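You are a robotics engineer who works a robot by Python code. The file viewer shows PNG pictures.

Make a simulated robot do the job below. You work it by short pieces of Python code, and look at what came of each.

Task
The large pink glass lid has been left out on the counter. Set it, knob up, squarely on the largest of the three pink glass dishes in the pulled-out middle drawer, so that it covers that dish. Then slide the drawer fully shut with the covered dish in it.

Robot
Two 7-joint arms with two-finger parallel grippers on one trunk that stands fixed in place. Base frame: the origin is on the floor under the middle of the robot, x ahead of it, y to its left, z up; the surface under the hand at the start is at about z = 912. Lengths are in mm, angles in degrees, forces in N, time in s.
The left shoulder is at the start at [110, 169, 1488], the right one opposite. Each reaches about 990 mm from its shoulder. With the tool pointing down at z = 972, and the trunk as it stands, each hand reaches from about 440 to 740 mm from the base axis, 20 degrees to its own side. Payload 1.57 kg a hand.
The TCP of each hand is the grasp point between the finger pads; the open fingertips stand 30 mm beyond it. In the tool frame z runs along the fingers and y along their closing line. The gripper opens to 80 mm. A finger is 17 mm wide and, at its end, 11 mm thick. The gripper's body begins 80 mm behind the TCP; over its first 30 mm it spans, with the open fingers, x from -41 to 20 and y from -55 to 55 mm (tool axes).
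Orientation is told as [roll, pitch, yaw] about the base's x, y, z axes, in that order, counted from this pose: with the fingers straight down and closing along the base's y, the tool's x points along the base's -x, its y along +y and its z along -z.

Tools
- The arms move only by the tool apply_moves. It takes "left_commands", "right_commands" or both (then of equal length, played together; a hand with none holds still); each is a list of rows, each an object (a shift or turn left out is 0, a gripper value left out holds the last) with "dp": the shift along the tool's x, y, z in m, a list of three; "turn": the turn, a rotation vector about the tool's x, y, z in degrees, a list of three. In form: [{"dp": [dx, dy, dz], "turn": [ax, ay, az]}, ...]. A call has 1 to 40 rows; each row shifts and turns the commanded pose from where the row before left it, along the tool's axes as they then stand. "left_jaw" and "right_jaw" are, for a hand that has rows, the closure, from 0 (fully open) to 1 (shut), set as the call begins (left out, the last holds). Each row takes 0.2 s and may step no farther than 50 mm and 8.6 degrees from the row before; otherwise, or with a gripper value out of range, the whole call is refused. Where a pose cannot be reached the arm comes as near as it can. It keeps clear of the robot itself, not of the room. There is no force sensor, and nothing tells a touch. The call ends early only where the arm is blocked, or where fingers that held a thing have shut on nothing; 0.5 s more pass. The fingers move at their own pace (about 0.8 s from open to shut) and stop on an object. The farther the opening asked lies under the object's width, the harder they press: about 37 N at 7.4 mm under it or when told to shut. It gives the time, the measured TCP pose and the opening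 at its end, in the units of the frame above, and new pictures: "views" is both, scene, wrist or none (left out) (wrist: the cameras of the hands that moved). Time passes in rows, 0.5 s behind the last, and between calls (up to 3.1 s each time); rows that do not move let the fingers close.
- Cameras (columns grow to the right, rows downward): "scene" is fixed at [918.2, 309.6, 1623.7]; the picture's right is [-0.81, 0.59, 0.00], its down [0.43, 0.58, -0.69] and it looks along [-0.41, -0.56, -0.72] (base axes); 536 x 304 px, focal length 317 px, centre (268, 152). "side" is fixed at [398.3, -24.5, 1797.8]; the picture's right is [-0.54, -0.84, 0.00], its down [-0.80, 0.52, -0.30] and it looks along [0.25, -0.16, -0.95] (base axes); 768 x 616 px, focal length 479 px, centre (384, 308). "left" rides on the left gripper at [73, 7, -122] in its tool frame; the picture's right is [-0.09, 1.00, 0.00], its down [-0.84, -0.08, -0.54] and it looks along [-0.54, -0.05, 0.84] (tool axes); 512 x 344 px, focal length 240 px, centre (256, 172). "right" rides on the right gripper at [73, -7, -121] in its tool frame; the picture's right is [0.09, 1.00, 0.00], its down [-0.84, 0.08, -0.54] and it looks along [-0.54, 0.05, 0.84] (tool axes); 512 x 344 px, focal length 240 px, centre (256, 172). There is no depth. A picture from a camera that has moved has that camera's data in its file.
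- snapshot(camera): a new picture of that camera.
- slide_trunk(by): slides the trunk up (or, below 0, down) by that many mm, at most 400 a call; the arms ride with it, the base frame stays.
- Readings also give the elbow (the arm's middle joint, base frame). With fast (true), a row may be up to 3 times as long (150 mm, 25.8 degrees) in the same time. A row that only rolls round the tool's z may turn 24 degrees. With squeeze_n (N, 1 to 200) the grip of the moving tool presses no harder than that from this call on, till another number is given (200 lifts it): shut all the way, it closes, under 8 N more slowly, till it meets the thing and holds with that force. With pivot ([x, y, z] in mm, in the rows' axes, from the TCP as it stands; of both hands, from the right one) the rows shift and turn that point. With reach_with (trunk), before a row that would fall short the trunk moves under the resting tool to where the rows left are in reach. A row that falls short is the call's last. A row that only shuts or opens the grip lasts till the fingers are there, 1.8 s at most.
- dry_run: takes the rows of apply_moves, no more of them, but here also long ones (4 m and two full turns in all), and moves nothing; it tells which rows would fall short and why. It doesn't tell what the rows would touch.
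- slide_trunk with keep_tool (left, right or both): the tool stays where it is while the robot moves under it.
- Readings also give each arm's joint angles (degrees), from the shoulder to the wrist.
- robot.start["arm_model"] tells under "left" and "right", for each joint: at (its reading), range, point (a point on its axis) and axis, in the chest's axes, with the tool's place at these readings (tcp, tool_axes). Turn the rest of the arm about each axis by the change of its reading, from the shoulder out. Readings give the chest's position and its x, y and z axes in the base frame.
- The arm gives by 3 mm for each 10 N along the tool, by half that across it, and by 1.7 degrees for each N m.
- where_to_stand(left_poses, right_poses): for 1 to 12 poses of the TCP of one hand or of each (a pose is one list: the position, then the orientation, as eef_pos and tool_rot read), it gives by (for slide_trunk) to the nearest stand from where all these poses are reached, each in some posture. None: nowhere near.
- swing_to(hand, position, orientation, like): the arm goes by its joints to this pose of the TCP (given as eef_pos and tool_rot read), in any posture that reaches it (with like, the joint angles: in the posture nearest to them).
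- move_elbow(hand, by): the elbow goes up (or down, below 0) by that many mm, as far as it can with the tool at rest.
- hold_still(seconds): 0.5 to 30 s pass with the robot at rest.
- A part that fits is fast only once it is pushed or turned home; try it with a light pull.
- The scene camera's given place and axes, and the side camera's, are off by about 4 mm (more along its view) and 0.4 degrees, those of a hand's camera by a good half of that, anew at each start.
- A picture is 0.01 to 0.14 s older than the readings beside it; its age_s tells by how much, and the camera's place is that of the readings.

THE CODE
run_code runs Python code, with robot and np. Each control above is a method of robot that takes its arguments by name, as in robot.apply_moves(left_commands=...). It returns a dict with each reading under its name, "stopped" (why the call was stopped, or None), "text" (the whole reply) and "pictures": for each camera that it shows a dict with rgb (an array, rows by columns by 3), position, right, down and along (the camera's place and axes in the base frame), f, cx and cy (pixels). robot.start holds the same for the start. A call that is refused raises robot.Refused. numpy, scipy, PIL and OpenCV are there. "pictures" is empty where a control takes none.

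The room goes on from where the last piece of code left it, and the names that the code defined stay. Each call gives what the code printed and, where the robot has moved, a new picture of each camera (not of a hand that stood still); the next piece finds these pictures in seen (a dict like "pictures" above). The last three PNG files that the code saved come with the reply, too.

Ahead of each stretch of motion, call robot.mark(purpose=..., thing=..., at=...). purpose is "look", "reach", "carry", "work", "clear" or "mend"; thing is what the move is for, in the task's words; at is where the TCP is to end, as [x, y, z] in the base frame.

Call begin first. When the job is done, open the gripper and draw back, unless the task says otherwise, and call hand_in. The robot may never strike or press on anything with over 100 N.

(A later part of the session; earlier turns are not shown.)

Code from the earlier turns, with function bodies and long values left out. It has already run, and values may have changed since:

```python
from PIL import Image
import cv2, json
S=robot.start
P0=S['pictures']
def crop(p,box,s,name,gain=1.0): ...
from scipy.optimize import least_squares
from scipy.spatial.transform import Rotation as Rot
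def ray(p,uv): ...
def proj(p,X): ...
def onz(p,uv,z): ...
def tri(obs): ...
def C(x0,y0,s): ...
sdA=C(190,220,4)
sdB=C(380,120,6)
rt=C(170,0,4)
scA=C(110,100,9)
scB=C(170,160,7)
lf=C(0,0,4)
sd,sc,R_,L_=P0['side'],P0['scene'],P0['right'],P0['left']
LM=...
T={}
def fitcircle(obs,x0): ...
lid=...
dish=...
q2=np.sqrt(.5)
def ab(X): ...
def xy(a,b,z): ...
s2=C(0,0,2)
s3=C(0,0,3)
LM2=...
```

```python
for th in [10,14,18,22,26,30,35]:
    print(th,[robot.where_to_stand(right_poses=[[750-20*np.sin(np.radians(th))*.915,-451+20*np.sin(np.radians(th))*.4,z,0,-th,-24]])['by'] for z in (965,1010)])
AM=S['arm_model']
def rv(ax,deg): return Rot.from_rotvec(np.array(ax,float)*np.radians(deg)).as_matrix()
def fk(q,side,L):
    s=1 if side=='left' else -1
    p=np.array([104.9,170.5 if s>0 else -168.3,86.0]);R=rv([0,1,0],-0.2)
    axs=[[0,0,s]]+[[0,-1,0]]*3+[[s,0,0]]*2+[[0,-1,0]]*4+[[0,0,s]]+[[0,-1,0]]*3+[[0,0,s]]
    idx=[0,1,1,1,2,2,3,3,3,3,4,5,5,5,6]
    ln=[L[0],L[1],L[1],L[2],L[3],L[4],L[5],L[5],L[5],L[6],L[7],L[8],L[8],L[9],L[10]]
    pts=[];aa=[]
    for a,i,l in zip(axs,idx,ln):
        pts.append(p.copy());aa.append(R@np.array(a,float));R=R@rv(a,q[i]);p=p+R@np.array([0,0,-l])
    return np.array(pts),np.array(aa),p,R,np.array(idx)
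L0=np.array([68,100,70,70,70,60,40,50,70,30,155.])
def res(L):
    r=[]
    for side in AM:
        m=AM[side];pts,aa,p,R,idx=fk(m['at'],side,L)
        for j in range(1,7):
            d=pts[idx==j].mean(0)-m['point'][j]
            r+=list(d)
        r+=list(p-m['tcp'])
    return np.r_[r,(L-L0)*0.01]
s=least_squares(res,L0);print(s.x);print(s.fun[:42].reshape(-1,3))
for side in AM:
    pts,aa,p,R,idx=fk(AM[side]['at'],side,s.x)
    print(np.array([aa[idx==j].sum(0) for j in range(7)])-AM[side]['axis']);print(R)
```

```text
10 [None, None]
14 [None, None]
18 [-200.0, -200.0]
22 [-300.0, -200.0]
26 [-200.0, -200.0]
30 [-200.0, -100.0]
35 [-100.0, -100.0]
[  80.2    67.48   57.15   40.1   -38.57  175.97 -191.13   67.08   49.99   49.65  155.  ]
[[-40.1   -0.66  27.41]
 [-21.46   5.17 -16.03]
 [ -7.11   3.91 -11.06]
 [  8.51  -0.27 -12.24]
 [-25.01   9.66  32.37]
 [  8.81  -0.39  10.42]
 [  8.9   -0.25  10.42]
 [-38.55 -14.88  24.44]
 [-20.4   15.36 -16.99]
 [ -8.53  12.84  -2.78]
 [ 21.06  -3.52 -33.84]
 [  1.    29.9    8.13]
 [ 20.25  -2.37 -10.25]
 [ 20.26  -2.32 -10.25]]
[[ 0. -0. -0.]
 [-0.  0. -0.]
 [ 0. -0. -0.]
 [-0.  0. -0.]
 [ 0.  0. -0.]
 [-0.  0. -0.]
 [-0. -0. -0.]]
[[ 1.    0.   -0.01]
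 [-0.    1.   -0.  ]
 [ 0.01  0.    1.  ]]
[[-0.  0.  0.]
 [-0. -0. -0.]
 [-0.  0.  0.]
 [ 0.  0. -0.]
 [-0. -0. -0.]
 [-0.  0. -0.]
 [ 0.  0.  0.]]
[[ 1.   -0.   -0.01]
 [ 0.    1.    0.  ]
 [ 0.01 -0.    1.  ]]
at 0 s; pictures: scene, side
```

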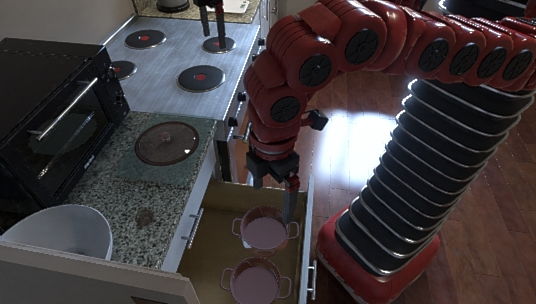

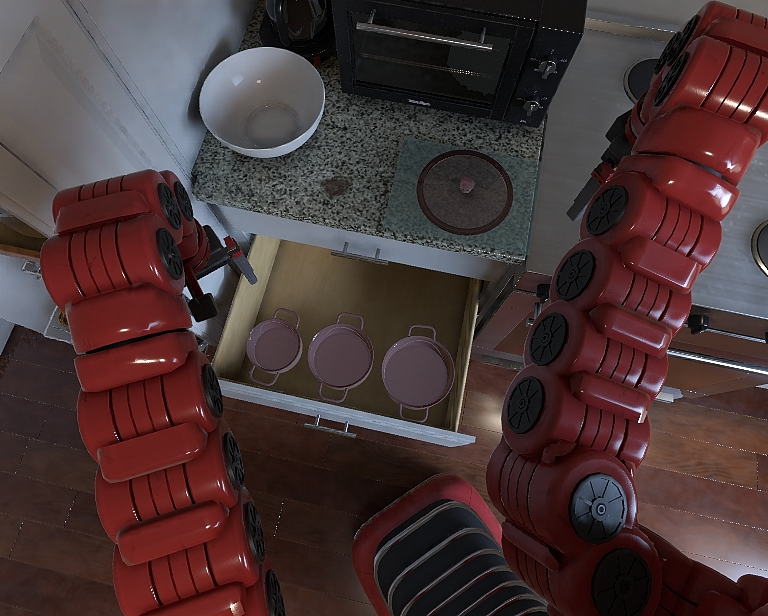

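```python
L0=np.array([84,58,60,58,58,58,60,50,50,60,155.])
def res(L):
    r=[]
    for side in AM:
        m=AM[side];pts,aa,p,R,idx=fk(m['at'],side,L)
        for j in range(1,7):
            r+=list(pts[idx==j][-1]-m['point'][j])
        r+=list(p-m['tcp'])
    return np.r_[r,(L-L0)*0.01]
s=least_squares(res,L0);LL=s.x;print(s.x);print(s.fun[:42].reshape(-1,3))
for side in AM:
    pts,aa,p,R,idx=fk(AM[side]['at'],side,LL)
    A=np.array(S['chest axes']);print(p@A+S['chest position'],S[side+'_eef_pos'])
    print(pts@A+S['chest position'])
im=sd['rgb'].copy();im2=sc['rgb'].copy()
for side in AM:
    pts=fk(AM[side]['at'],side,LL)[0]@A+S['chest position']
    for I,c in((im,sd),(im2,sc)):
      for X in pts:
        uv=proj(c,X);d=(X-c['position'])@np.array(c['along'])
        if d>50: cv2.circle(I,tuple(int(v) for v in uv),int(60*c['f']/d),(0,255,0),1)
Image.fromarray(im).save('a.png');Image.fromarray(im2).save('b.png')
```

```text
[ 85.14  57.56  57.54  57.68  56.13  58.04  57.66  54.51  57.6   60.01 155.  ]
[[ 0.04  0.14  0.09]
 [ 0.05  0.04  0.09]
 [-0.01  0.03  0.02]
 [-0.01  0.04  0.05]
 [ 0.02  0.03  0.08]
 [ 0.03  0.04  0.08]
 [ 0.12  0.18  0.08]
 [-0.03  0.05 -0.18]
 [ 0.09  0.02 -0.14]
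 [-0.06 -0.03  0.05]
 [-0.06 -0.04  0.01]
 [-0.03 -0.05 -0.07]
 [-0.07 -0.01 -0.08]
 [-0.06  0.04 -0.08]]
[ 709.23   46.28 1175.94] [714.1, 46.1, 1172.7]
[[ 110.37  169.46 1488.05]
 [ 110.37  169.52 1402.91]
 [ 143.22  170.22 1355.66]
 [ 197.18  171.33 1335.64]
 [ 252.88  172.45 1350.  ]
 [ 308.28  165.02 1364.24]
 [ 360.57  149.64 1377.63]
 [ 414.44  133.73 1392.23]
 [ 468.11  117.83 1407.58]
 [ 521.55  101.92 1423.68]
 [ 574.41   86.12 1440.42]
 [ 624.39   71.19 1456.24]
 [ 676.68   55.62 1437.75]
 [ 708.88   46.08 1390.95]
 [ 708.98   46.13 1330.95]]
[ 526.91 -475.03 1220.66] [530.8, -476.5, 1217.8]
[[ 110.43 -169.34 1487.82]
 [ 110.43 -169.28 1402.68]
 [ 142.66 -156.72 1356.67]
 [ 194.18 -136.67 1340.66]
 [ 244.33 -117.18 1361.07]
 [ 297.43 -132.31 1377.74]
 [ 332.86 -175.35 1384.32]
 [ 367.33 -220.38 1396.61]
 [ 399.3  -265.48 1414.29]
 [ 428.43 -310.17 1437.16]
 [ 454.24 -353.69 1464.79]
 [ 478.64 -394.84 1490.92]
 [ 507.56 -443.46 1480.05]
 [ 526.39 -474.98 1435.67]
 [ 526.54 -474.99 1375.67]]
at 0 s; pictures: a.png, b.png
```

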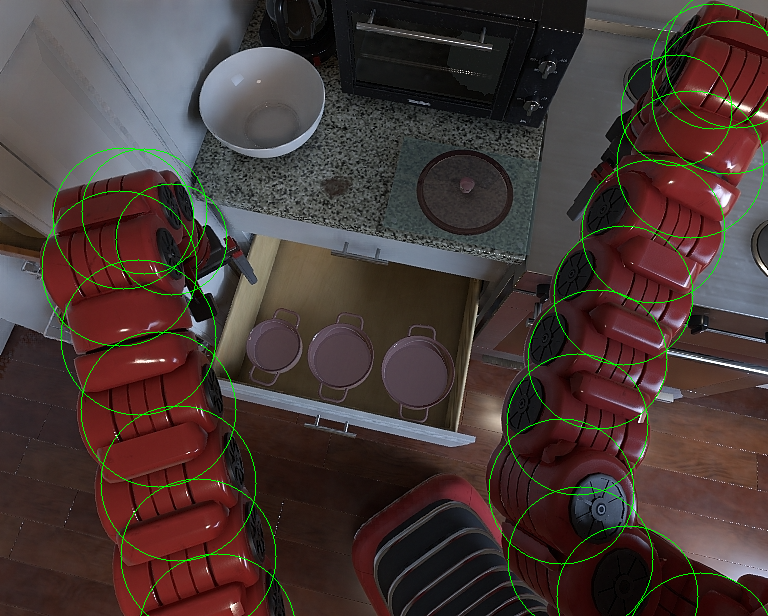

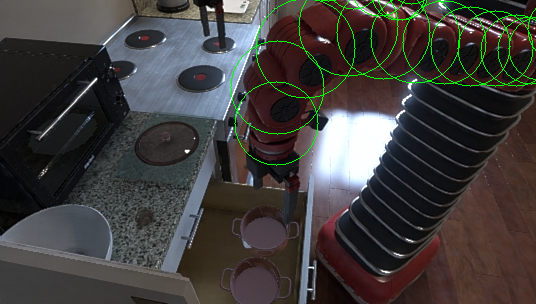

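```python
RNG=np.array(AM['right']['range'])
R0=np.diag([-1.,1,-1])
def Rtool(rpy): return Rot.from_euler('xyz',rpy,degrees=True).as_matrix()@R0
def rpy(R): return Rot.from_matrix(R@R0).as_euler('xyz',degrees=True)
CH=np.array(S['chest position']);CA=np.array(S['chest axes'])
FIX={s:fk(AM[s]['at'],s,LL)[3].T@np.array(AM[s]['tool_axes']).T for s in AM}
def FK(q,dz,side='right'):
    pts,aa,p,R,idx=fk(q,side,LL)
    off=CH+[0,0,dz]+np.array([4,-1,-3])
    return pts@CA+off,p@CA+off,CA.T@R@FIX[side]
def IK(X,R,dz,q0,side='right',w=0.01):
    def r(q):
        _,p,Rq=FK(q,dz,side)
        return np.r_[p-X,Rot.from_matrix(Rq@R.T).as_rotvec()*300,w*(q-q0)]
    s=least_squares(r,np.clip(q0,RNG[:,0]+.1,RNG[:,1]-.1),bounds=(RNG[:,0],RNG[:,1]),max_nfev=60)
    return s.x,np.linalg.norm(s.fun[:6])
# planar map
def planar(q2,q4,q6):
    ang=np.cumsum([0*q2,q2,q2,q2,0*q2,0*q2,q4,q4,q4,q4,0*q2,q6,q6,q6,0*q2],0)
    L=LL;ln=np.array([L[0],L[1],L[1],L[2],L[3],L[4],L[5],L[5],L[5],L[6],L[7],L[8],L[8],L[9],L[10]])[:,None]
    return (ln*np.sin(np.radians(ang))).sum(0),-(ln*np.cos(np.radians(ang))).sum(0)
g2,g4=[v.ravel() for v in np.meshgrid(np.linspace(-24,37,400),np.linspace(-17,37,400))]
for th in [0,10,20,25,30,35,45,60]:
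    g6=(th-3*g2-4*g4)/3;ok=abs(g6)<=39
    r,z=planar(g2[ok],g4[ok],g6[ok])
    print(th,' | '.join(f"{zz}:{r[m].min():.0f}-{r[m].max():.0f}" for zz in range(-150,-801,-50) if (m:=abs(z-zz)<3).any()))
```

```text
0 -250:604-606 | -300:611-615 | -350:611-619 | -400:602-620 | -450:-595-616 | -500:-597-608 | -550:-592-596 | -600:-578-579 | -650:-556-557 | -700:-529-529 | -750:-494-494 | -800:-450-450
10 -200:633-637 | -250:641-651 | -300:642-660 | -350:635-664 | -400:620-664 | -450:598-660 | -500:-553-651 | -550:-548-638 | -600:-533-621 | -650:-511-597 | -700:-483-569 | -750:-448-533 | -800:-404-489
20 -150:655-662 | -200:663-684 | -250:664-696 | -300:657-704 | -350:642-706 | -400:620-705 | -450:587-700 | -500:537-690 | -550:-502-676 | -600:-487-657 | -650:-463-633 | -700:-434-603 | -750:-397-566 | -800:-351-520
25 -150:668-687 | -200:672-707 | -250:669-718 | -300:659-724 | -350:639-726 | -400:610-725 | -450:568-719 | -500:506-708 | -550:-479-693 | -600:-462-674 | -650:-438-649 | -700:-408-617 | -750:-369-579 | -800:-322-531
30 -150:676-712 | -200:677-729 | -250:669-739 | -300:655-744 | -350:630-746 | -400:594-743 | -450:540-736 | -500:450-725 | -550:-456-709 | -600:-438-688 | -650:-413-662 | -700:-381-629 | -750:-342-589 | -800:-292-539
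35 -150:680-735 | -200:677-750 | -250:665-759 | -300:646-763 | -350:616-764 | -400:569-760 | -450:498-752 | -500:430-740 | -550:386-723 | -600:-413-701 | -650:-387-673 | -700:-353-639 | -750:-312-597 | -800:-260-544
45 -150:674-778 | -200:661-789 | -250:640-795 | -300:607-797 | -350:559-795 | -400:495-789 | -450:470-779 | -500:432-764 | -550:377-744 | -600:-364-719 | -650:-334-688 | -700:-297-650 | -750:-251-602 | -800:-191-541
60 -150:626-828 | -200:597-834 | -250:552-836 | -300:539-834 | -350:523-828 | -400:496-817 | -450:458-803 | -500:399-783 | -550:280-758 | -600:-282-727 | -650:-250-688 | -700:-205-640 | -750:-146-580 | -800:-67-498
at 0 s; pictures: none, as the robot has not moved
```

```python
from scipy.spatial.transform import Slerp
from scipy.ndimage import gaussian_filter1d
st=dict(S)
def pose(s=None,side='right'):
    s=s or st
    return np.array(s[side+'_eef_pos'],float),Rtool(s[side+'_tool_rot'])
def path(wps,start=None,v=35,w=6.5,rnd=0.7,ease=True):
    p0,Rs=start or pose()
    Ps=[p0]+[np.array(a,float) for a,b in wps];Rr=[Rs]+[b if np.shape(b)==(3,3) else Rtool(b) for a,b in wps]
    t=[0]
    for i in range(1,len(Ps)):
        t.append(t[-1]+max(np.linalg.norm(Ps[i]-Ps[i-1])/v,np.degrees(Rot.from_matrix(Rr[i]@Rr[i-1].T).magnitude())/w,1e-3))
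    t=np.array(t);Tt=t[-1];n=max(1,int(np.ceil(Tt+(1.9 if ease else 0))))
    wt=np.ones(n)
    if ease and n>=4: wt[[0,-1]]=.35;wt[[1,-2]]=.72
    elif ease and n==3: wt[[0,-1]]=.6
    u=np.r_[0,np.cumsum(wt)];u=np.clip(u/u[-1]*Tt,0,Tt)
    sl=Slerp(t,Rot.from_matrix(np.array(Rr)));Ps=np.array(Ps)
    out=[]
    for ui in u:
        h=min(rnd*1.5,ui,Tt-ui);uu=np.clip(ui+np.linspace(-h,h,9),0,Tt)
        out.append((np.array([np.interp(uu,t,Ps[:,k]).mean() for k in range(3)]),sl(uu).mean().as_matrix()))
    rows=[]
    for (pa,Ra),(pb,Rb) in zip(out[:-1],out[1:]):
        rows.append({'dp':(Ra.T@(pb-pa)/1000).tolist(),'turn':Rot.from_matrix(Ra.T@Rb).as_rotvec(degrees=True).tolist()})
    return rows,out
HIST=[]
def go(wps,jaw=None,views='none',kw={},**k):
    global st
    rows,out=path(wps,**k)
    a=dict(right_commands=rows,views=views,**kw)
    if jaw is not None:a['right_jaw']=jaw
    r=robot.apply_moves(**a);st=r;HIST.append(r);print(len(rows),'rows');print(r['text']);return r
G=np.array([750.3,-451.5,945.])
for th in [20,24,28,32]:
    Rg=Rtool([0,-th,-24]);g=G-20*Rg[:,2]
    Rp=Rtool([0,-th,-85])
    rows,out=path([(g-40*Rg[:,2]+[0,0,20],Rg),(g,Rg),(g+[-10,5,45],Rg),(xy(225,590,1005),Rtool([0,-th,-50])),(xy(228,535,950),Rtool([0,-th,-70]))],v=45,w=8,rnd=0)
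    print(th,len(rows),robot.dry_run(right_commands=rows)['text'])
```

```text
20 19 right hand would fall short: row 13, 14, 15, 16, 17, 18 (row 13: joint 2, 3 at its end (1 is at the shoulder); short by 45.0 mm and 5.0 degrees; another posture of the arm reaches the last pose; with reach_with the robot looks for a place from which the rows are in reach)
24 19 right hand would fall short: row 12, 13, 14, 15, 16, 17, 19 (row 12: joint 2, 3 at its end (1 is at the shoulder); short by 19.0 mm and 2.0 degrees; another posture of the arm reaches the last pose; with reach_with the robot looks for a place from which the rows are in reach)
28 19 right hand would fall short: row 3, 4, 5, 6, 11, 12, 13, 14, 15, 16 (row 3: joint 3, 6 at its end (1 is at the shoulder); short by 31.0 mm and 5.0 degrees; another posture of the arm reaches the last pose; with reach_with the robot looks for a place from which the rows are in reach)
32 19 right hand would fall short: row 2, 3, 4, 5, 6, 7, 8, 9, 11, 12, 13, 14, 15, 16, 17, 18, 19 (row 2: joint 3, 6 at its end (1 is at the shoulder); short by 15.0 mm and 3.0 degrees; another posture of the arm reaches the last pose; with reach_with the robot looks for a place from which the rows are in reach)
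at 0 s; pictures: scene, side
```

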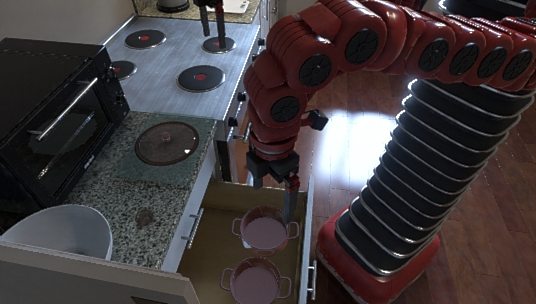

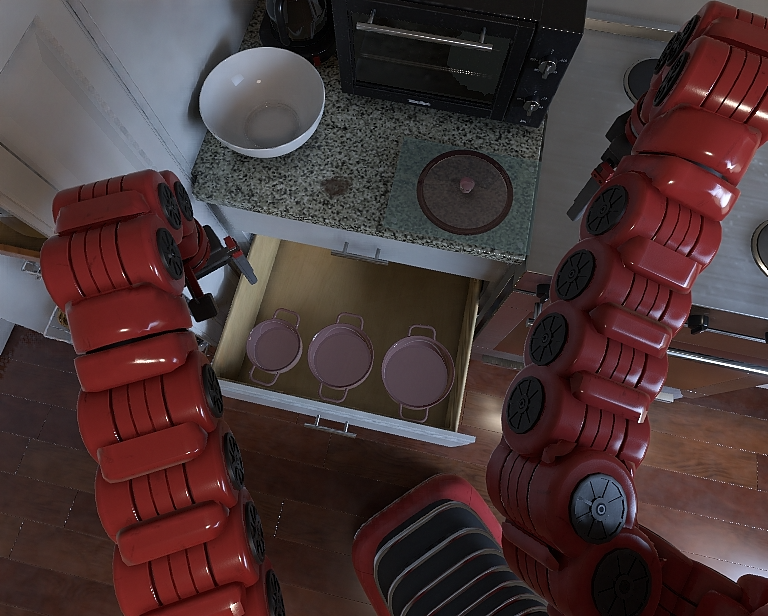

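```python
for th in [20,25,30]:
    g6=(th-3*g2-4*g4)/3;ok=abs(g6)<=39
    r,z=planar(g2[ok],g4[ok],g6[ok]);Q=np.c_[g2[ok],g4[ok],g6[ok]]
    for rr,zz in [(690,-523),(690,-423),(690,-323),(600,-480),(550,-480),(480,-560),(421,-600),(421,-700),(421,-800)]:
        m=np.hypot(r-rr,z-zz)<2.5
        if m.any():
            qq=Q[m];print(th,rr,zz,qq[qq[:,1].argmin()],qq[qq[:,1].argmax()])
        else: print(th,rr,zz,None)
from scipy.optimize import minimize
def margin(X,R,dz,q0):
    mult=np.array([1,3,2,4,1,3,1])
    def eq(x):
        _,p,Rq=FK(x[:7],dz);return np.r_[(p-X)/10,Rot.from_matrix(Rq@R.T).as_rotvec()*30]
    s=minimize(lambda x:-x[7],np.r_[q0,0],constraints=[{'type':'eq','fun':eq},{'type':'ineq','fun':lambda x:np.r_[(x[:7]-RNG[:,0])*mult-x[7],(RNG[:,1]-x[:7])*mult-x[7]]}],method='SLSQP',options={'maxiter':60,'ftol':1e-3})
    return s.x,np.abs(eq(s.x)).max()
for dz in [0,-100]:
  for a_ in [230,320]:
    for yaw in [30,0,-30,-60,-90]:
        for q0 in ([-45,30,35,10,-20,-35,-50],[60,30,-35,10,20,-35,50]):
            print(dz,a_,yaw,*margin(xy(a_,600,990),Rtool([0,-22,yaw]),dz,q0))
```

```text
20 690 -523 None
20 690 -423 [ 35.17  -8.2  -17.56] [ 25.23   8.31 -29.64]
20 690 -323 [ 29.05   7.9  -32.92] [ 28.44   8.98 -33.75]
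20 600 -480 [ 15.29  20.62 -36.12] [ 15.14  20.89 -36.33]
20 550 -480 None
20 480 -560 [  5.51  28.88 -37.35] [  5.35  29.15 -37.55]
20 421 -600 [  0.92  31.18 -35.83] [  0.77  31.45 -36.04]
20 421 -700 [  0.92  24.95 -27.53] [  0.77  25.23 -27.73]
20 421 -800 [ 23.24 -17.     6.09] [  3.21  16.56 -18.63]
25 690 -523 [ 31.04  -7.93 -12.13] [ 21.86   7.36 -23.35]
25 690 -423 [ 37.   -12.13 -12.5 ] [ 22.32  12.37 -30.48]
25 690 -323 [ 25.99  12.37 -34.15] [ 25.53  13.18 -34.77]
25 600 -480 [ 13.76  22.25 -35.09] [ 13.46  22.65 -35.33]
25 550 -480 [ 10.25  27.12 -38.07] [ 10.09  27.39 -38.28]
25 480 -560 [  3.98  29.83 -35.41] [  3.82  30.1  -35.62]
25 421 -600 [ -0.46  31.86 -33.69] [ -0.61  32.13 -33.89]
25 421 -700 [ -0.3   25.5  -25.36] [ -0.46  25.77 -25.57]
25 421 -800 [  2.3   16.56 -16.05] [  2.14  16.97 -16.44]
30 690 -523 [ 32.72 -11.72  -7.09] [ 19.11  10.74 -23.44]
30 690 -423 [ 20.49  14.53 -29.87] [ 20.18  15.08 -30.28]
30 690 -323 [ 23.7   15.48 -34.34] [ 23.39  16.02 -34.76]
30 600 -480 [ 12.08  23.74 -33.73] [ 11.93  24.01 -33.94]
30 550 -480 [  8.87  28.2  -36.47] [  8.72  28.47 -36.68]
30 480 -560 [  2.6   30.5  -33.27] [  2.45  30.77 -33.48]
30 421 -600 [ -1.68  32.13 -31.16] [ -1.98  32.4  -31.21]
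30 421 -700 [ -1.37  25.63 -22.8 ] [ -1.53  25.9  -23.01]
30 421 -800 [  1.38  16.7  -13.64] [  1.23  16.97 -13.85]
0 230 30 [-125.45   -4.26   46.45  -22.22  109.52  -33.14  -79.08  -20.89] 5.3041469527670416e-08
0 230 30 [161.72  -3.83 -46.36 -20.05 -81.25 -27.1  -21.52 -20.72] 9.041627890837845e-10
0 230 0 [-135.16   -2.73   49.64  -23.82   96.84  -27.69  -50.03  -27.28] 0.00010397697940334183
0 230 0 [162.33  -2.8  -48.94 -23.47 -89.7  -25.79  21.89 -25.88] 4.222884820137552e-06
0 230 -30 [-141.6    -3.1    48.03  -23.02   87.6   -25.79  -10.6   -24.06] 4.590169828588841e-06
0 230 -30 [154.63  -2.95 -49.22 -23.61 -99.87 -28.95  58.97 -26.44] 3.6493504194368145e-05
0 230 -60 [-95.6   18.79  55.54  -5.    16.97 -22.41  40.95 -39.07] 1.0278595482304808e-06
0 230 -60 [ 144.97   -5.02  -45.    -21.5  -113.87  -34.74   85.07  -17.99] 1.8671471863609306e-06
0 230 -90 [-142.69  -10.23   36.85  -16.46   95.11  -35.12   70.53   -1.69] 0.00025867472155596263
0 230 -90 [ 28.84  11.12 -31.88  18.69 -78.9  -36.25  67.65   8.24] 2.1616984895445058e-07
0 320 30 [-131.13   -8.08   39.11  -18.55  127.68  -32.99  -57.38   -6.21] 7.249127520481124e-10
0 320 30 [ 98.35  10.09 -50.06  -1.51 -48.27 -25.4  -28.74 -28.13] 1.0206723572991905e-07
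0 320 0 [-138.63   -6.6    41.09  -19.55  112.28  -29.45  -27.56  -10.18] 1.4200651321516488e-09
0 320 0 [ 97.77  14.51 -53.17  -4.4  -50.52 -22.7   17.33 -34.34] 9.363935987494187e-06
0 320 -30 [-144.94   -8.09   38.7   -18.35  104.54  -29.37   11.45   -5.4 ] 1.6636056443530832e-08
0 320 -30 [ 93.73   6.92 -51.62  -4.31 -82.37 -26.9   47.65 -31.24] 1.945272174452839e-06
0 320 -60 [-43.19  11.7   32.49  17.34  31.27 -36.66  73.66   7.03] 8.706566572067976e-07
0 320 -60 [ 63.52  16.89 -44.75   2.1  -61.38 -30.76  79.14 -17.51] 4.491935817441117e-05
0 320 -90 [-50.93  19.63  29.17   8.05   4.18 -34.45  88.01  13.66] 1.9649012811859607e-05
0 320 -90 [ 36.17  19.76 -31.25   7.31 -49.85 -35.83 100.46   9.5 ] 1.586288669669908e-06
-100 230 30 [-85.83  16.3   63.68  -2.9   53.39 -31.96 -67.24 -55.36] 7.879099257479538e-08
-100 230 30 [167.22  -8.95 -49.11 -21.83 -75.67 -32.13 -17.99 -26.22] 3.789318725466728e-09
-100 230 0 [-140.86   -8.22   53.3   -25.65   85.71  -32.08  -47.97  -34.6 ] 3.6308779499449883e-06
-100 230 0 [167.96  -8.21 -52.48 -25.24 -79.18 -30.34  21.72 -32.95] 2.05530605057902e-05
-100 230 -30 [-147.05   -8.38   51.46  -24.73   77.84  -30.42  -11.4   -30.92] 5.224072731380147e-05
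-100 230 -30 [122.78  15.1  -67.27  -5.68 -46.19 -28.24  44.58 -62.54] 2.8038340320790667e-05
-100 230 -60 [-104.06    9.27   60.33   -3.91   37.82  -30.61   41.97  -48.66] 3.125046591776481e-05
-100 230 -60 [ 91.2   50.67 -56.51   4.83  33.18 -26.59  90.94 -41.01] 3.5232119444117416e-09
-100 230 -90 [-76.99  35.51  48.79   0.7  -37.06 -27.57  70.18 -25.58] 5.4609754432316734e-05
-100 230 -90 [ 75.47  17.77 -52.56   4.52 -62.99 -39.11  94.93 -33.11] 2.5045696702363785e-06
-100 320 30 [-69.41  43.75  52.5    0.56 -19.5  -24.24 -68.   -32.99] 5.002206199833381e-05
-100 320 30 [ 89.28  38.86 -51.68   0.58  32.49 -21.7  -17.94 -31.37] 5.286259738568333e-06
-100 320 0 [-79.72  49.53  54.8    1.75 -44.04 -19.31 -31.28 -37.6 ] 6.80288738976742e-06
-100 320 0 [ 86.91  49.51 -54.77   1.67  46.97 -18.85  22.75 -37.53] 2.186329994876149e-05
-100 320 -30 [-83.73  41.01  52.75   0.75 -35.7  -20.81  10.17 -33.51] 2.510970623461617e-05
-100 320 -30 [ 82.99  23.53 -55.12   2.02 -36.35 -30.24  51.26 -38.24] 7.499212902073246e-07
-100 320 -60 [-76.44  22.94  45.79   5.     5.08 -31.69  48.79 -19.58] 1.3876092744439321e-06
-100 320 -60 [ 63.37  22.28 -47.89   4.9  -47.57 -35.48  76.6  -23.78] 5.522356377696269e-05
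-100 320 -90 [-56.33  24.39  32.86   7.79  -6.97 -36.9   79.36   6.29] 7.322209602307339e-05
-100 320 -90 [ 43.88  25.86 -36.31   6.12 -35.46 -39.21 104.54  -0.62] 3.369166073525775e-05
at 0 s; pictures: none, as the robot has not moved
```

```python
TH=30
Rg=Rtool([0,-TH,-28]);g=G-20*Rg[:,2];pre=g-45*Rg[:,2]+[0,0,8]
qpre,e=IK(pre,Rg,0,np.array([24,15,0,20,0,-30,0.]));print(pre,qpre,e)
qs=np.array(S['right_joint angles'])
for t in np.linspace(0,1,6):
    pts,p,R=FK(qs+(qpre-qs)*t,0);print(ab(p),rpy(R),'max b',max(ab(x)[1] for x in pts).round())
q=qpre
for X,yaw,dz in [(g,-28,0),(g+[-8,4,30],-28,0),(xy(225,720,995),-45,0),(xy(240,595,993),-60,0),(xy(240,595,993),-90,0),(xy(235,545,940),-70,0),(xy(230,535,850),-90,0),(xy(228,532,780),-90,0),(xy(228,532,700),-90,0),(xy(228,532,560),-90,-200),(xy(228,532,560),-90,-300),(xy(228,532,560),-90,-350),(xy(228,532,760),-90,-300),(xy(300,320,760),-45,-300),(xy(300,320,760),-45,-200),(xy(300,320,660),-45,-300)]:
    q,e=IK(X,Rtool([0,-TH,yaw]),dz,q);m=margin(X,Rtool([0,-TH,yaw]),dz,q)
    print(ab(X),yaw,dz,q,round(e,1),'|',m[0])
```

```text
[ 721.6  -436.24 1009.29] [ 22.29  16.93   0.15  16.91  -2.59 -29.5    4.91] 0.00019768711134692037
[  38.1   712.73 1218.22] [-0.23 -0.2  -0.04] max b 712.0
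[  38.99  784.01 1236.12] [-15.8   -4.6   -6.74] max b 748.0
[  66.04  835.2  1217.55] [-24.55 -11.27  -8.97] max b 775.0
[ 107.67  860.28 1160.54] [-25.43 -18.53 -10.12] max b 786.0
[ 154.45  853.59 1081.73] [-17.43 -25.57 -15.01] max b 775.0
[ 201.78  818.72 1009.29] [  0. -30. -28.] max b 745.0
[208.36 840.24 962.32] -28 0 [ 22.42  18.85   0.23  11.24  -2.53 -23.87   5.43] 0.0 | [ 22.41  18.85   0.23  11.24  -2.52 -23.87   5.43  45.39]
[205.53 831.75 992.32] -28 0 [ 22.4   17.97   0.2   14.33  -2.49 -27.1    5.07] 0.0 | [ 22.4   17.97   0.2   14.33  -2.49 -27.1    5.07  35.71]
[225. 720. 995.] -45 0 [  9.78  11.81  -0.69  23.58 -18.72 -34.59  27.07] 0.0 | [ 31.15  11.37 -22.84  20.82 -52.34 -30.22  16.81  26.33]
[240. 595. 993.] -60 0 [ -5.44   8.28  -6.23  28.22 -45.27 -39.    40.69] 0.0 | [  9.7    7.98 -25.85  25.68 -75.48 -32.23  32.47  20.31]
[240. 595. 993.] -90 0 [  5.8   12.46 -16.78  21.21 -65.78 -39.    70.11] 0.0 | [ 24.8   11.35 -31.06  17.35 -84.08 -35.71  73.94   9.88]
[235. 545. 940.] -70 0 [ -2.82   6.29 -17.15  26.23 -65.89 -34.83  52.22] 0.0 | [  4.99   5.8  -25.16  24.9  -78.06 -31.77  50.61  21.68]
[230. 535. 850.] -90 0 [  5.35   7.51 -16.28  18.91 -60.89 -33.36  86.94] 0.0 | [ 17.71   6.73 -24.13  16.73 -74.71 -31.09  87.35  23.74]
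[228. 532. 780.] -90 0 [  9.32   8.25 -14.62  13.84 -56.33 -29.38  99.03] 0.0 | [ 19.36   7.91 -19.82  12.07 -66.35 -28.21 100.19  32.37]
[228. 532. 700.] -90 0 [-10.23  15.67  -1.22   0.36 -36.1  -20.28 123.59] 0.5 | [-1.05e+01  1.57e+01 -1.08e+00  3.36e-01 -3.59e+01 -2.03e+01  1.24e+02 -1.52e+12]
[228. 532. 560.] -90 -200 [ -9.95   9.1   -2.26  13.83 -33.33 -29.95 104.51] 0.0 | [ 19.06   8.87 -18.27  10.11 -63.44 -27.18 105.12  35.45]
[228. 532. 560.] -90 -300 [-14.46   7.36  -0.49  21.95 -33.13 -38.11  92.12] 0.0 | [ 16.61   6.44 -24.69  17.65 -76.24 -31.46  85.24  22.61]
[228. 532. 560.] -90 -350 [ -7.87   7.87  -9.03  23.65 -52.74 -39.    80.22] 0.0 | [ 13.93   6.74 -27.27  20.02 -82.42 -33.18  78.    17.46]
[228. 532. 760.] -90 -300 [  4.21  11.6  -29.38  24.32 -96.82 -39.    59.43] 0.0 | [   9.35   10.99  -34.08   23.25 -102.1   -37.72   61.57    3.84]
[300. 320. 760.] -45 -300 [ -43.6     8.47  -36.     31.88 -114.11  -32.76   38.92] 0.0 | [ -46.57    8.68  -30.29   32.28 -107.64  -35.19   36.72   11.42]
[300. 320. 760.] -45 -200 [ -34.84    3.    -36.     29.13 -101.59  -29.12   50.78] 0.0 | [-41.54   3.72 -27.24  30.31 -89.69 -33.16  49.82  17.52]
[300. 320. 660.] -45 -300 [ -34.84    3.    -36.     29.13 -101.59  -29.12   50.78] 0.0 | [-41.54   3.72 -27.24  30.31 -89.69 -33.16  49.82  17.52]
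at 0 s; pictures: none, as the robot has not moved
```

```python
p0,_=pose()
for f,ft in [(0.5,0.25),(0.6,0.2),(0.7,0.1)]:
  for yw in (-28,-60):
    mid=p0+(pre-p0)*f
    rows,out=path([(mid,[0,-TH*ft,-28*f]),(pre,Rg),(g,Rg),(g+[-8,4,30],Rg),(xy(240,595,993),[0,-TH,yw]),(xy(235,545,940),[0,-TH,yw-10]),(xy(230,535,850),[0,-TH,-90])],v=45,w=8,rnd=0)
    r=robot.dry_run(right_commands=rows);print(f,ft,yw,len(rows),r['text'])
print(r.keys())
```

```text
0.5 0.25 -28 24 right hand would fall short: row 11, 12, 13, 14, 15 (row 11: joint 2, 3 at its end (1 is at the shoulder); short by 8.0 mm and 0.0 degrees; another posture of the arm reaches the last pose; with reach_with the robot looks for a place from which the rows are in reach)
0.5 0.25 -60 20 right hand would fall short: row 12, 13, 14, 15 (row 12: joint 2, 3 at its end (1 is at the shoulder); short by 43.0 mm and 6.0 degrees; another posture of the arm reaches the last pose; with reach_with the robot looks for a place from which the rows are in reach)
0.6 0.2 -28 25 right hand would fall short: row 12, 13, 14, 15, 16 (row 12: joint 2, 3 at its end (1 is at the shoulder); short by 16.0 mm and 0.0 degrees; another posture of the arm reaches the last pose; with reach_with the robot looks for a place from which the rows are in reach)
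0.6 0.2 -60 21 right hand would fall short: row 12, 13, 14, 15, 16 (row 12: joint 2, 3 at its end (1 is at the shoulder); short by 6.0 mm and 1.0 degrees; another posture of the arm reaches the last pose; with reach_with the robot looks for a place from which the rows are in reach)
0.7 0.1 -28 26 right hand would fall short: row 13, 14, 15, 16, 17 (row 13: joint 2, 3 at its end (1 is at the shoulder); short by 19.0 mm and 0.0 degrees; another posture of the arm reaches the last pose; with reach_with the robot looks for a place from which the rows are in reach)
0.7 0.1 -60 22 right hand would fall short: row 13, 14, 15, 16, 17 (row 13: joint 2, 3 at its end (1 is at the shoulder); short by 8.0 mm and 1.0 degrees; another posture of the arm reaches the last pose; with reach_with the robot looks for a place from which the rows are in reach)
dict_keys(['stopped', 'text', 'right hand would fall short', 'pictures'])
at 0 s; pictures: scene, side
```

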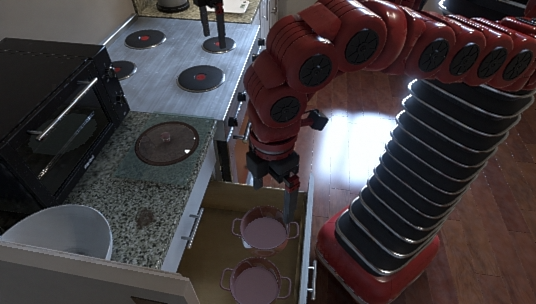

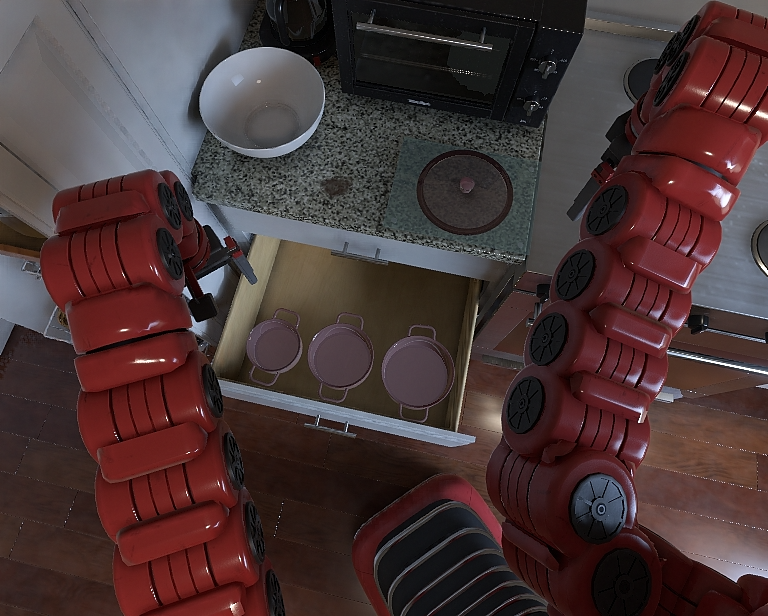

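```python
qpre,e=IK(pre,Rg,0,np.array([32,17,-6,16,-15,-29,5.]));print(qpre)
robot.mark(purpose='reach',thing='large pink glass lid',at=pre.round().tolist())
r=robot.swing_to(hand='right',position=pre.tolist(),orientation=[0,-TH,-28],like=qpre.tolist());st=r;HIST.append(r);print(r['text'])
```

```text
[ 31.93  16.95  -8.1   16.45 -13.19 -29.11   3.08]
time: 3.4
left_eef_pos: [716.0, 46.0, 1174.8]
left_tool_rot: [-0.1, -0.1, 0.1]
left_width: 80.2
left_joint angles: [-3.8, 36.1, -5.1, -0.1, 3.4, -35.8, 14.6]
left_elbow: [516.9, 94.5, 1423.8]
right_eef_pos: [725.0, -436.6, 1007.5]
right_tool_rot: [-0.3, -30.2, -28.0]
right_width: 79.9
right_joint angles: [-4.4, 17.7, 21.4, 14.0, 22.6, -28.1, 7.1]
right_elbow: [430.7, -310.6, 1185.8]
trunk travel left (down, up): [-781.0, 109.0]
chest position: [5.5, -0.5, 1380.6]
chest axes: [[1.0, 0.0003, -0.004], [-0.0003, 1.0, 0.0006], [0.004, -0.0006, 1.0]]
at 3 s; pictures: scene, right, side
```

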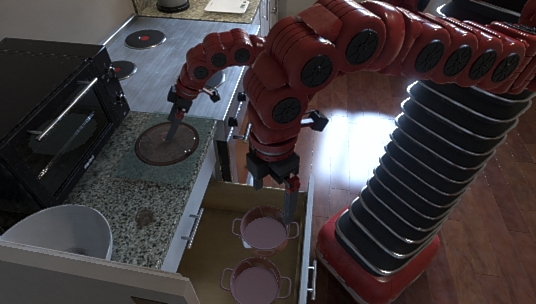

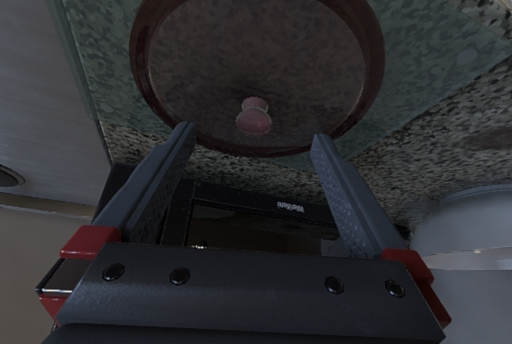

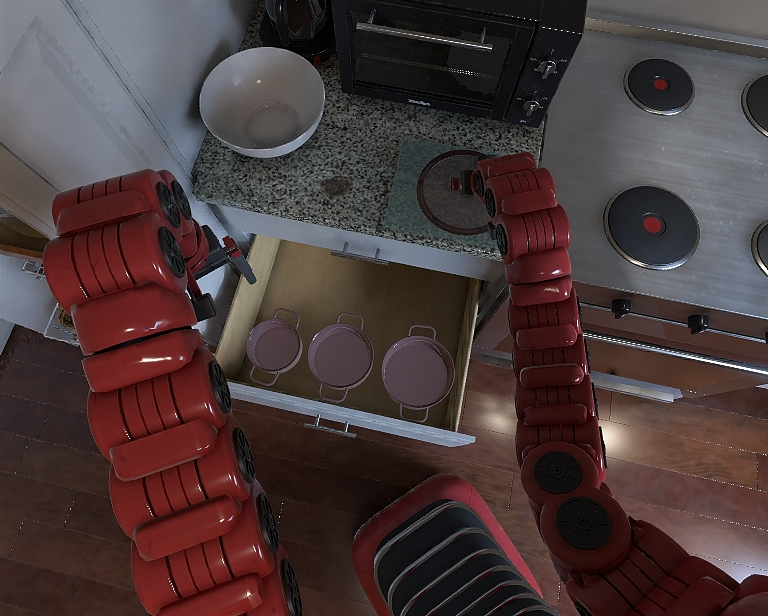

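```python
P1=dict(seen)
crop(P1['right'],(210,80,300,160),12,'a.png',1.6)
crop(P1['right'],(110,0,410,180),5,'b.png',1.7)
print({a:b for a,b in P1['right'].items() if a!='rgb'})
for a_ in (240,290):
 for yw in (0,-28,-60,-90):
    rows,out=path([(g,Rg),(g+[-8,4,30],Rg),(xy(a_,595,993),[0,-TH,yw]),(xy(a_-5,560,930),[0,-TH,yw]),(xy(230,535,800),[0,-TH,-90]),(xy(228,532,730),[0,-TH,-90])],v=45,w=8,rnd=0)
    r=robot.dry_run(right_commands=rows);print(a_,yw,len(rows),r['text'])
```

```text
{'position': array([ 611.8, -384.4, 1078.3]), 'right': array([ 0.4 ,  0.92, -0.05]), 'down': array([ 0.43, -0.14,  0.89]), 'along': array([ 0.81, -0.38, -0.45]), 'f': 240.5, 'cx': 256.0, 'cy': 172.0, 'age_s': 0.02}
240 0 24 every row is in reach
240 -28 20 every row is in reach
240 -60 16 every row is in reach
240 -90 18 every row is in reach
290 0 24 every row is in reach
290 -28 21 every row is in reach
290 -60 17 every row is in reach
290 -90 18 every row is in reach
at 3 s; pictures: scene, side, a.png, b.png
```

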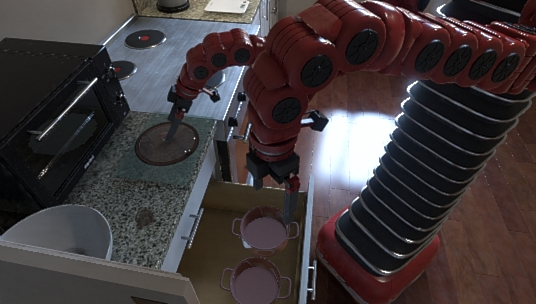

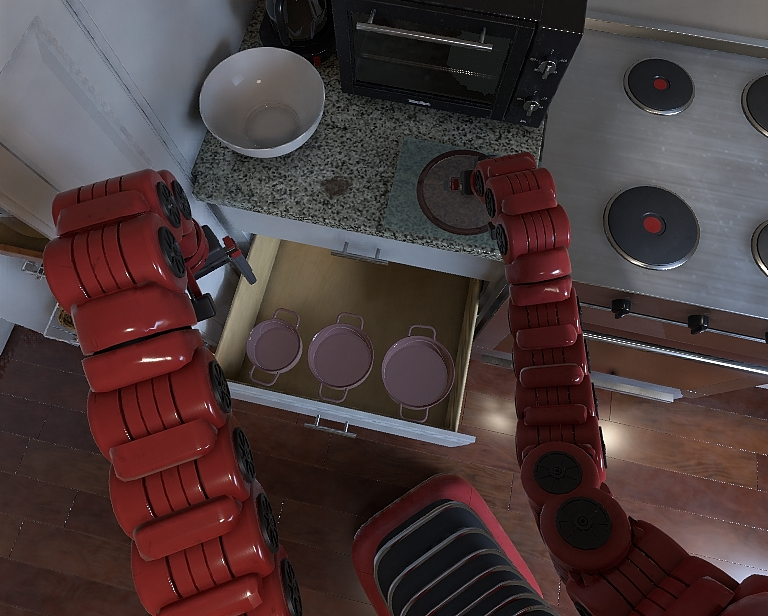

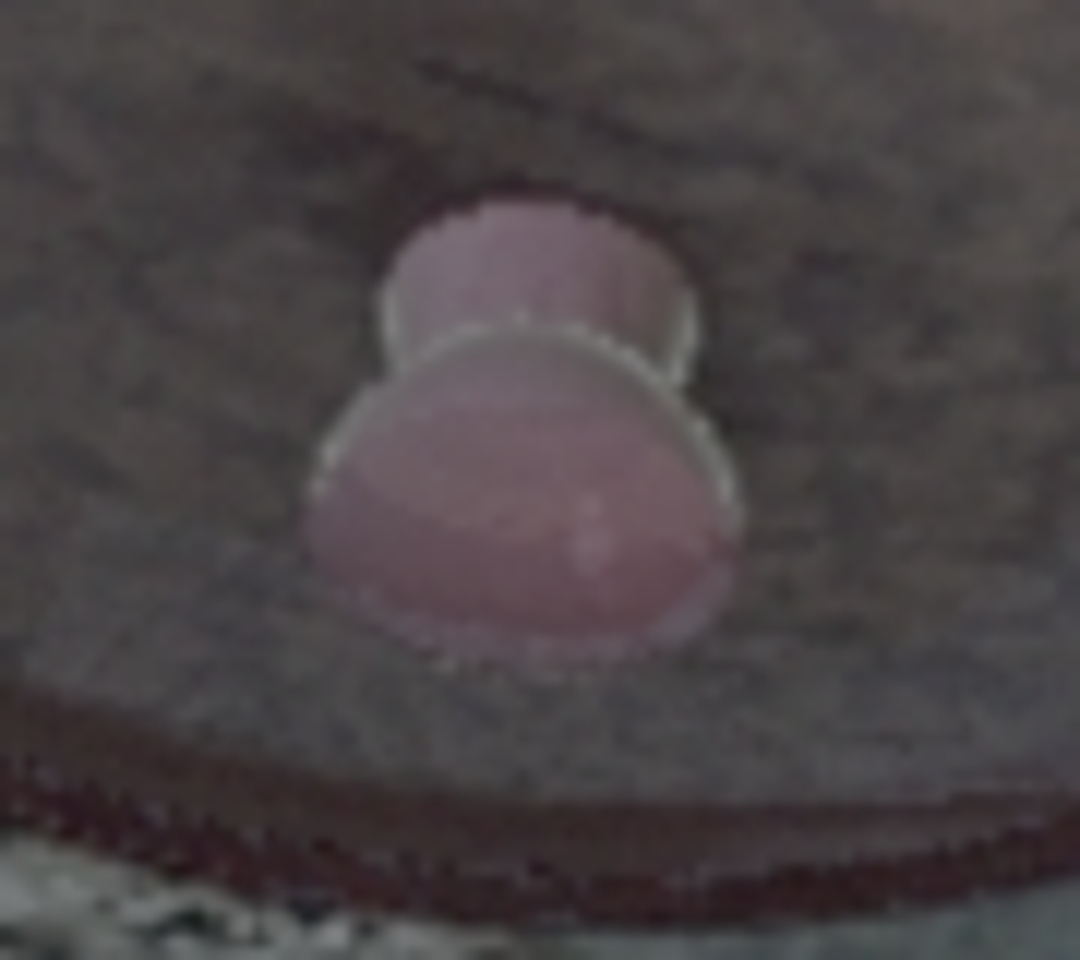

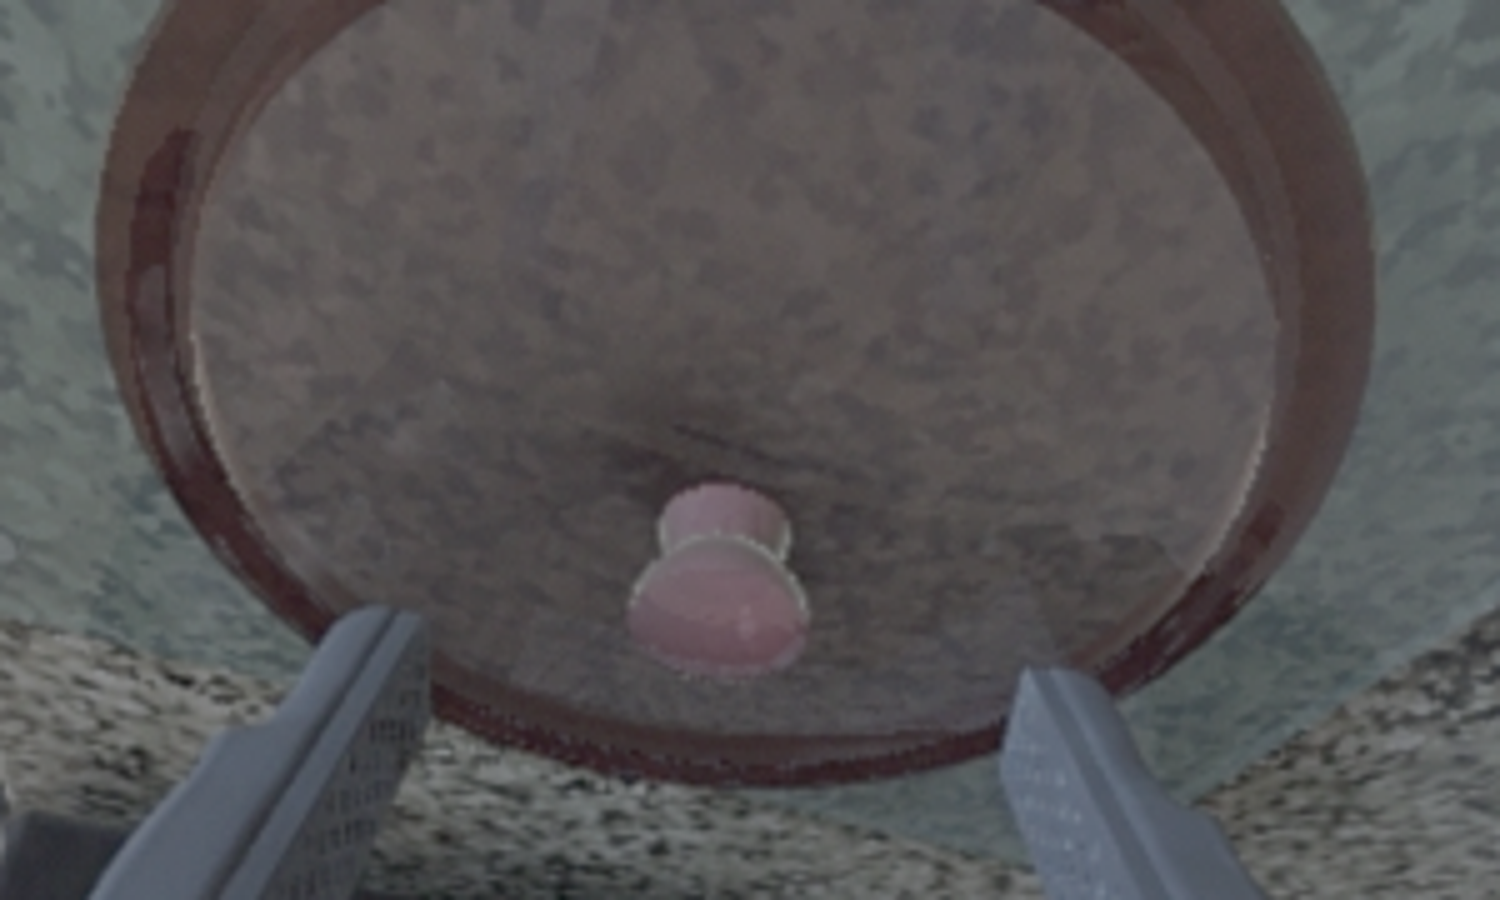

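```python
R1=P1['right'];kA=C(210,80,12);kB=C(110,0,5)
for p,n in((sd,'side'),(sc,'scene'),(R_,'right'),(L_,'left'),(R1,'right')):p['n']=n
CN=['side','scene','right','left']
def corr(p,c):
    B=np.array([p['right'],p['down'],p['along']],float).T
    B2=B@Rot.from_rotvec(np.radians(c[3:])).as_matrix()
    q=dict(p);q['position']=np.array(p['position'])+B@c[:3];q['right'],q['down'],q['along']=B2.T;return q
from scipy.ndimage import map_coordinates,gaussian_filter
def circ(c,angs,dr=0): return np.c_[c[0]+(c[3]+dr)*np.cos(angs),c[1]+(c[3]+dr)*np.sin(angs),c[2]+0*angs]
def edgepts(p,c,feat,angs,w=4,thr=0.0,sg=0.7):
    F=gaussian_filter(feat(p['rgb'].astype(float)),sg);out=[]
    a=proj(p,circ(c,angs));t=proj(p,circ(c,angs+.01))-a;o=proj(p,circ(c,angs,2))-a
    for ai,ti,oi in zip(a,t,o):
        n=np.array([ti[1],-ti[0]]);n/=np.linalg.norm(n);n*=np.sign(n@oi)
        if not(w<ai[0]<F.shape[1]-w and w<ai[1]<F.shape[0]-w):continue
        s=np.arange(-w,w+.01,.1);pp=ai+s[:,None]*n-.5
        v=map_coordinates(F,[pp[:,1],pp[:,0]],order=3,prefilter=False);d=-np.gradient(v,.1);k=d.argmax()
        if 2<k<len(s)-3 and d[k]>thr: out.append(ai+s[k]*n)
    return out
def show(p,pts,box,s,name,gain=1.5,lines=()):
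    a=(255*(p['rgb']/255.)**(1/gain)).astype(np.uint8)
    im=np.array(Image.fromarray(a).crop(box).resize(((box[2]-box[0])*s,(box[3]-box[1])*s),Image.BICUBIC))
    for uv in pts: cv2.circle(im,tuple(int(round(v)) for v in (np.array(uv)-box[:2])*s),2,(0,255,0),-1)
    for l,col in zip(lines,[(255,255,0),(0,255,255),(255,0,255),(255,128,0)]*3):
        for uv in l: cv2.circle(im,tuple(int(round(v)) for v in np.clip((np.array(uv)-box[:2])*s,-9999,9999)),1,col,-1)
    Image.fromarray(im).save(name)
red=lambda a:a[...,0]-1.35*a[...,1]
lc=np.array([750.3,-451.4,923.9,99.6]);an=np.radians(np.arange(0,360,10.))
lidobs=[(sd,edgepts(sd,lc,red,an,2.5)),(sc,edgepts(sc,lc,red,an,2.5)),(R_,edgepts(R_,lc,red,an,2.5)),
 (R1,[kB(*q) for q in [(160,5),(112,120),(96,250),(115,385),(165,490),(230,570),(300,635),(500,742),(620,773),(770,788),(900,778),(990,757),(1150,682),(1270,575),(1350,440),(1376,290),(1355,140),(1285,5)]])]
CIR={'lid':(lidobs,lc),'dish':(dish,np.array([536.8,-225.4,512.6,99.7]))}
LM['knob top'].append((R1,kA(523,535)))
LMB={k:v for k,v in LM.items() if k!='stain'}
def BA(LMB,CIR,extra=None):
    ks=list(LMB);cs=list(CIR)
    x0=np.r_[np.zeros(24),np.concatenate([tri(LMB[k])[0] for k in ks]),np.concatenate([CIR[k][1] for k in cs])]
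    sig=np.r_[[3,3,5,.3,.3,.3]*2,[1.6,1.6,2.5,.18,.18,.18]*2]
    def res(x):
        cc=dict(zip(CN,x[:24].reshape(4,6)));cache={}
        def cam(p):
            if id(p) not in cache:cache[id(p)]=corr(p,cc[p['n']])
            return cache[id(p)]
        r=list(x[:24]/sig);i=24
        for k in ks:
            for p,uv in LMB[k]: r+=list((proj(cam(p),x[i:i+3])-uv)/0.7)
            i+=3
        for k in cs:
            c=x[i:i+4];i+=4
            for p,pts in CIR[k][0]:
                r+=list(cres(cam(p),pts,c)/max(0.6,0.2*np.sqrt(len(pts))))
        if extra:r+=extra(cc)
        return np.array(r)
    s=least_squares(res,x0,loss='soft_l1');x=s.x
    sd_=np.sqrt(np.diag(np.linalg.inv(s.jac.T@s.jac)))
    n=24+3*len(ks)
    print('rms',np.sqrt(np.mean(s.fun**2)),'sd circles',sd_[n:])
    return dict(zip(CN,x[:24].reshape(4,6))),dict(zip(ks,x[24:n].reshape(-1,3))),dict(zip(cs,x[n:].reshape(-1,4)))
def cres(p,pts,c):
    pts=np.array(pts);d=np.array(p['along'])+np.outer((pts[:,0]-p['cx'])/p['f'],p['right'])+np.outer((pts[:,1]-p['cy'])/p['f'],p['down'])
    o=np.array(p['position']);X=o+d*((c[2]-o[2])/d[:,2])[:,None]
    an=np.arctan2(X[:,1]-c[1],X[:,0]-c[0]);a=proj(p,circ(c,an));t=proj(p,circ(c,an+.001))-a;t/=np.linalg.norm(t,axis=1)[:,None]
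    return (pts-a)[:,0]*t[:,1]-(pts-a)[:,1]*t[:,0]
cc,TL,TC=BA(LMB,CIR)
print(cc);print(TC)
for k in TL:print(k,TL[k],ab(TL[k]))
c1=corr(R1,cc['right'])
for nm,uv in [('top',kA(523,535)),('base',kA(540,315))]:
    o,d=ray(c1,uv);t=((TC['lid'][:2]-o[:2])@d[:2])/(d[:2]@d[:2]);print(nm,o+t*d,t*(d@c1['along'])/240.5)
p,R=pose()
for uv in [kB(424,616),kB(432,715),kB(1025,670),kB(1000,770)]:
    o,d=ray(c1,uv);o=R.T@(o-p);d=R.T@d;print('tip',o+d*(30-o[2])/d[2])
```

```text
rms 0.4821868975296453 sd circles [1.39 1.61 1.8  0.48 2.56 2.05 4.78 0.78]
{'side': array([ 1.05, -1.6 , -1.34,  0.09,  0.11,  0.18]), 'scene': array([-0.09, -1.56, -1.07,  0.16,  0.02,  0.07]), 'right': array([ 0.15, -0.37, -2.12, -0.36, -0.03, -0.02]), 'left': array([-0.44, -0.13, -1.29,  0.37, -0.04, -0.08])}
{'lid': array([ 749.32, -452.63,  930.38,   99.61]), 'dish': array([ 537.29, -226.72,  520.32,   98.5 ])}
knob top [ 748.76 -452.63  959.01] [209.39 849.51 959.01]
top handle R end [ 749.69 -265.29  787.58] [342.52 717.7  787.58]
top handle L end [ 844.15 -171.76  784.77] [475.45 718.36 784.77]
mid handle R end [483.93   1.3  546.76] [343.11 341.27 546.76]
mid handle L end [577.45  98.12 544.14] [477.7  338.94 544.14]
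big far handle [ 635.91 -311.94  503.4 ] [229.08 670.24 503.4 ]
big near handle [ 435.64 -143.63  505.47] [206.48 409.6  505.47]
med far handle [ 775.33 -162.02  494.84] [433.68 662.81 494.84]
med near handle [601.9   11.05 496.85] [433.42 417.79 496.85]
sm far handle [886.06 -16.89 484.51] [614.59 638.48 484.51]
sm near handle [747.07 146.84 493.56] [632.09 424.43 493.56]
front top R [ 323.51 -219.76  700.51] [ 73.36 384.14 700.51]
front top L [802.3  258.12 702.73] [749.82 384.79 702.73]
box top R front [ 356.4  -204.15  629.43] [107.66 396.37 629.43]
top [ 749.21 -452.86  958.57] 0.8023630478098753
base [ 749.26 -452.74  939.45] 0.8380093361292044
tip [  7.74 -43.41  30.  ]
tip [ -7.24 -42.97  30.  ]
tip [ 7.46 39.98 30.  ]
tip [-8.57 39.93 30.  ]
at 3 s; pictures: none, as the robot has not moved
```

```python
pR1=pose();pL0=pose(S,'left')
def tips(cc,v=False):
    r=[]
    for cam,(p,R),uvs in [(corr(R1,cc['right']),pR1,[kB(424,616),kB(432,715),kB(1025,670),kB(1000,770)]),(corr(L_,cc['left']),pL0,[lf(783,558),lf(804,628),lf(1267,517),lf(1260,597)])]:
        X=[]
        for uv in uvs:
            o,d=ray(cam,uv);o=R.T@(o-p);d=R.T@d;X.append(o+d*(30-o[2])/d[2])
        X=np.array(X)
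        if v:print(X)
        r+=[X[:,0].mean()/1.5,X[:,1].mean()/0.4]
    return r
cc,TL,TC=BA(LMB,CIR,tips);print(cc,TC,TL['knob top']);tips(cc,True)
an2=np.radians(np.arange(0,360,4.))
ims=[]
for p,box,s in [(sd,(370,320,470,425),7),(sc,(228,190,308,270),9),(R_,(290,5,385,100),7)]:
    show(p,[],box,s,'t.png',lines=[proj(corr(p,cc[p['n']]),circ(TC['dish'],an2))]);ims.append(Image.open('t.png').copy())
W=Image.new('RGB',(2100,740));x=0
for i in ims:W.paste(i,(x,0));x+=i.width
W.save('t.png')
```

```text
rms 0.496051069227834 sd circles [1.28 0.8  1.36 0.45 2.32 1.54 4.27 0.76]
{'side': array([ 0.64, -1.36, -1.95,  0.08,  0.04,  0.19]), 'scene': array([ 0.12, -1.4 , -2.31,  0.12,  0.04,  0.07]), 'right': array([ 1.65, -0.38, -2.63, -0.43, -0.02, -0.01]), 'left': array([ 1.47,  0.39, -1.71,  0.36, -0.03, -0.08])} {'lid': array([ 749.69, -451.06,  930.7 ,   99.63]), 'dish': array([ 537.85, -224.81,  520.59,   98.53])} [ 749.11 -451.07  959.31]
[[  7.8  -42.    30.  ]
 [ -7.24 -41.56  30.  ]
 [  7.5   41.67  30.  ]
 [ -8.6   41.62  30.  ]]
[[  7.99 -41.91  30.  ]
 [ -6.02 -41.23  30.  ]
 [  8.03  41.62  30.  ]
 [ -7.16  41.05  30.  ]]
at 3 s; pictures: none, as the robot has not moved
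```

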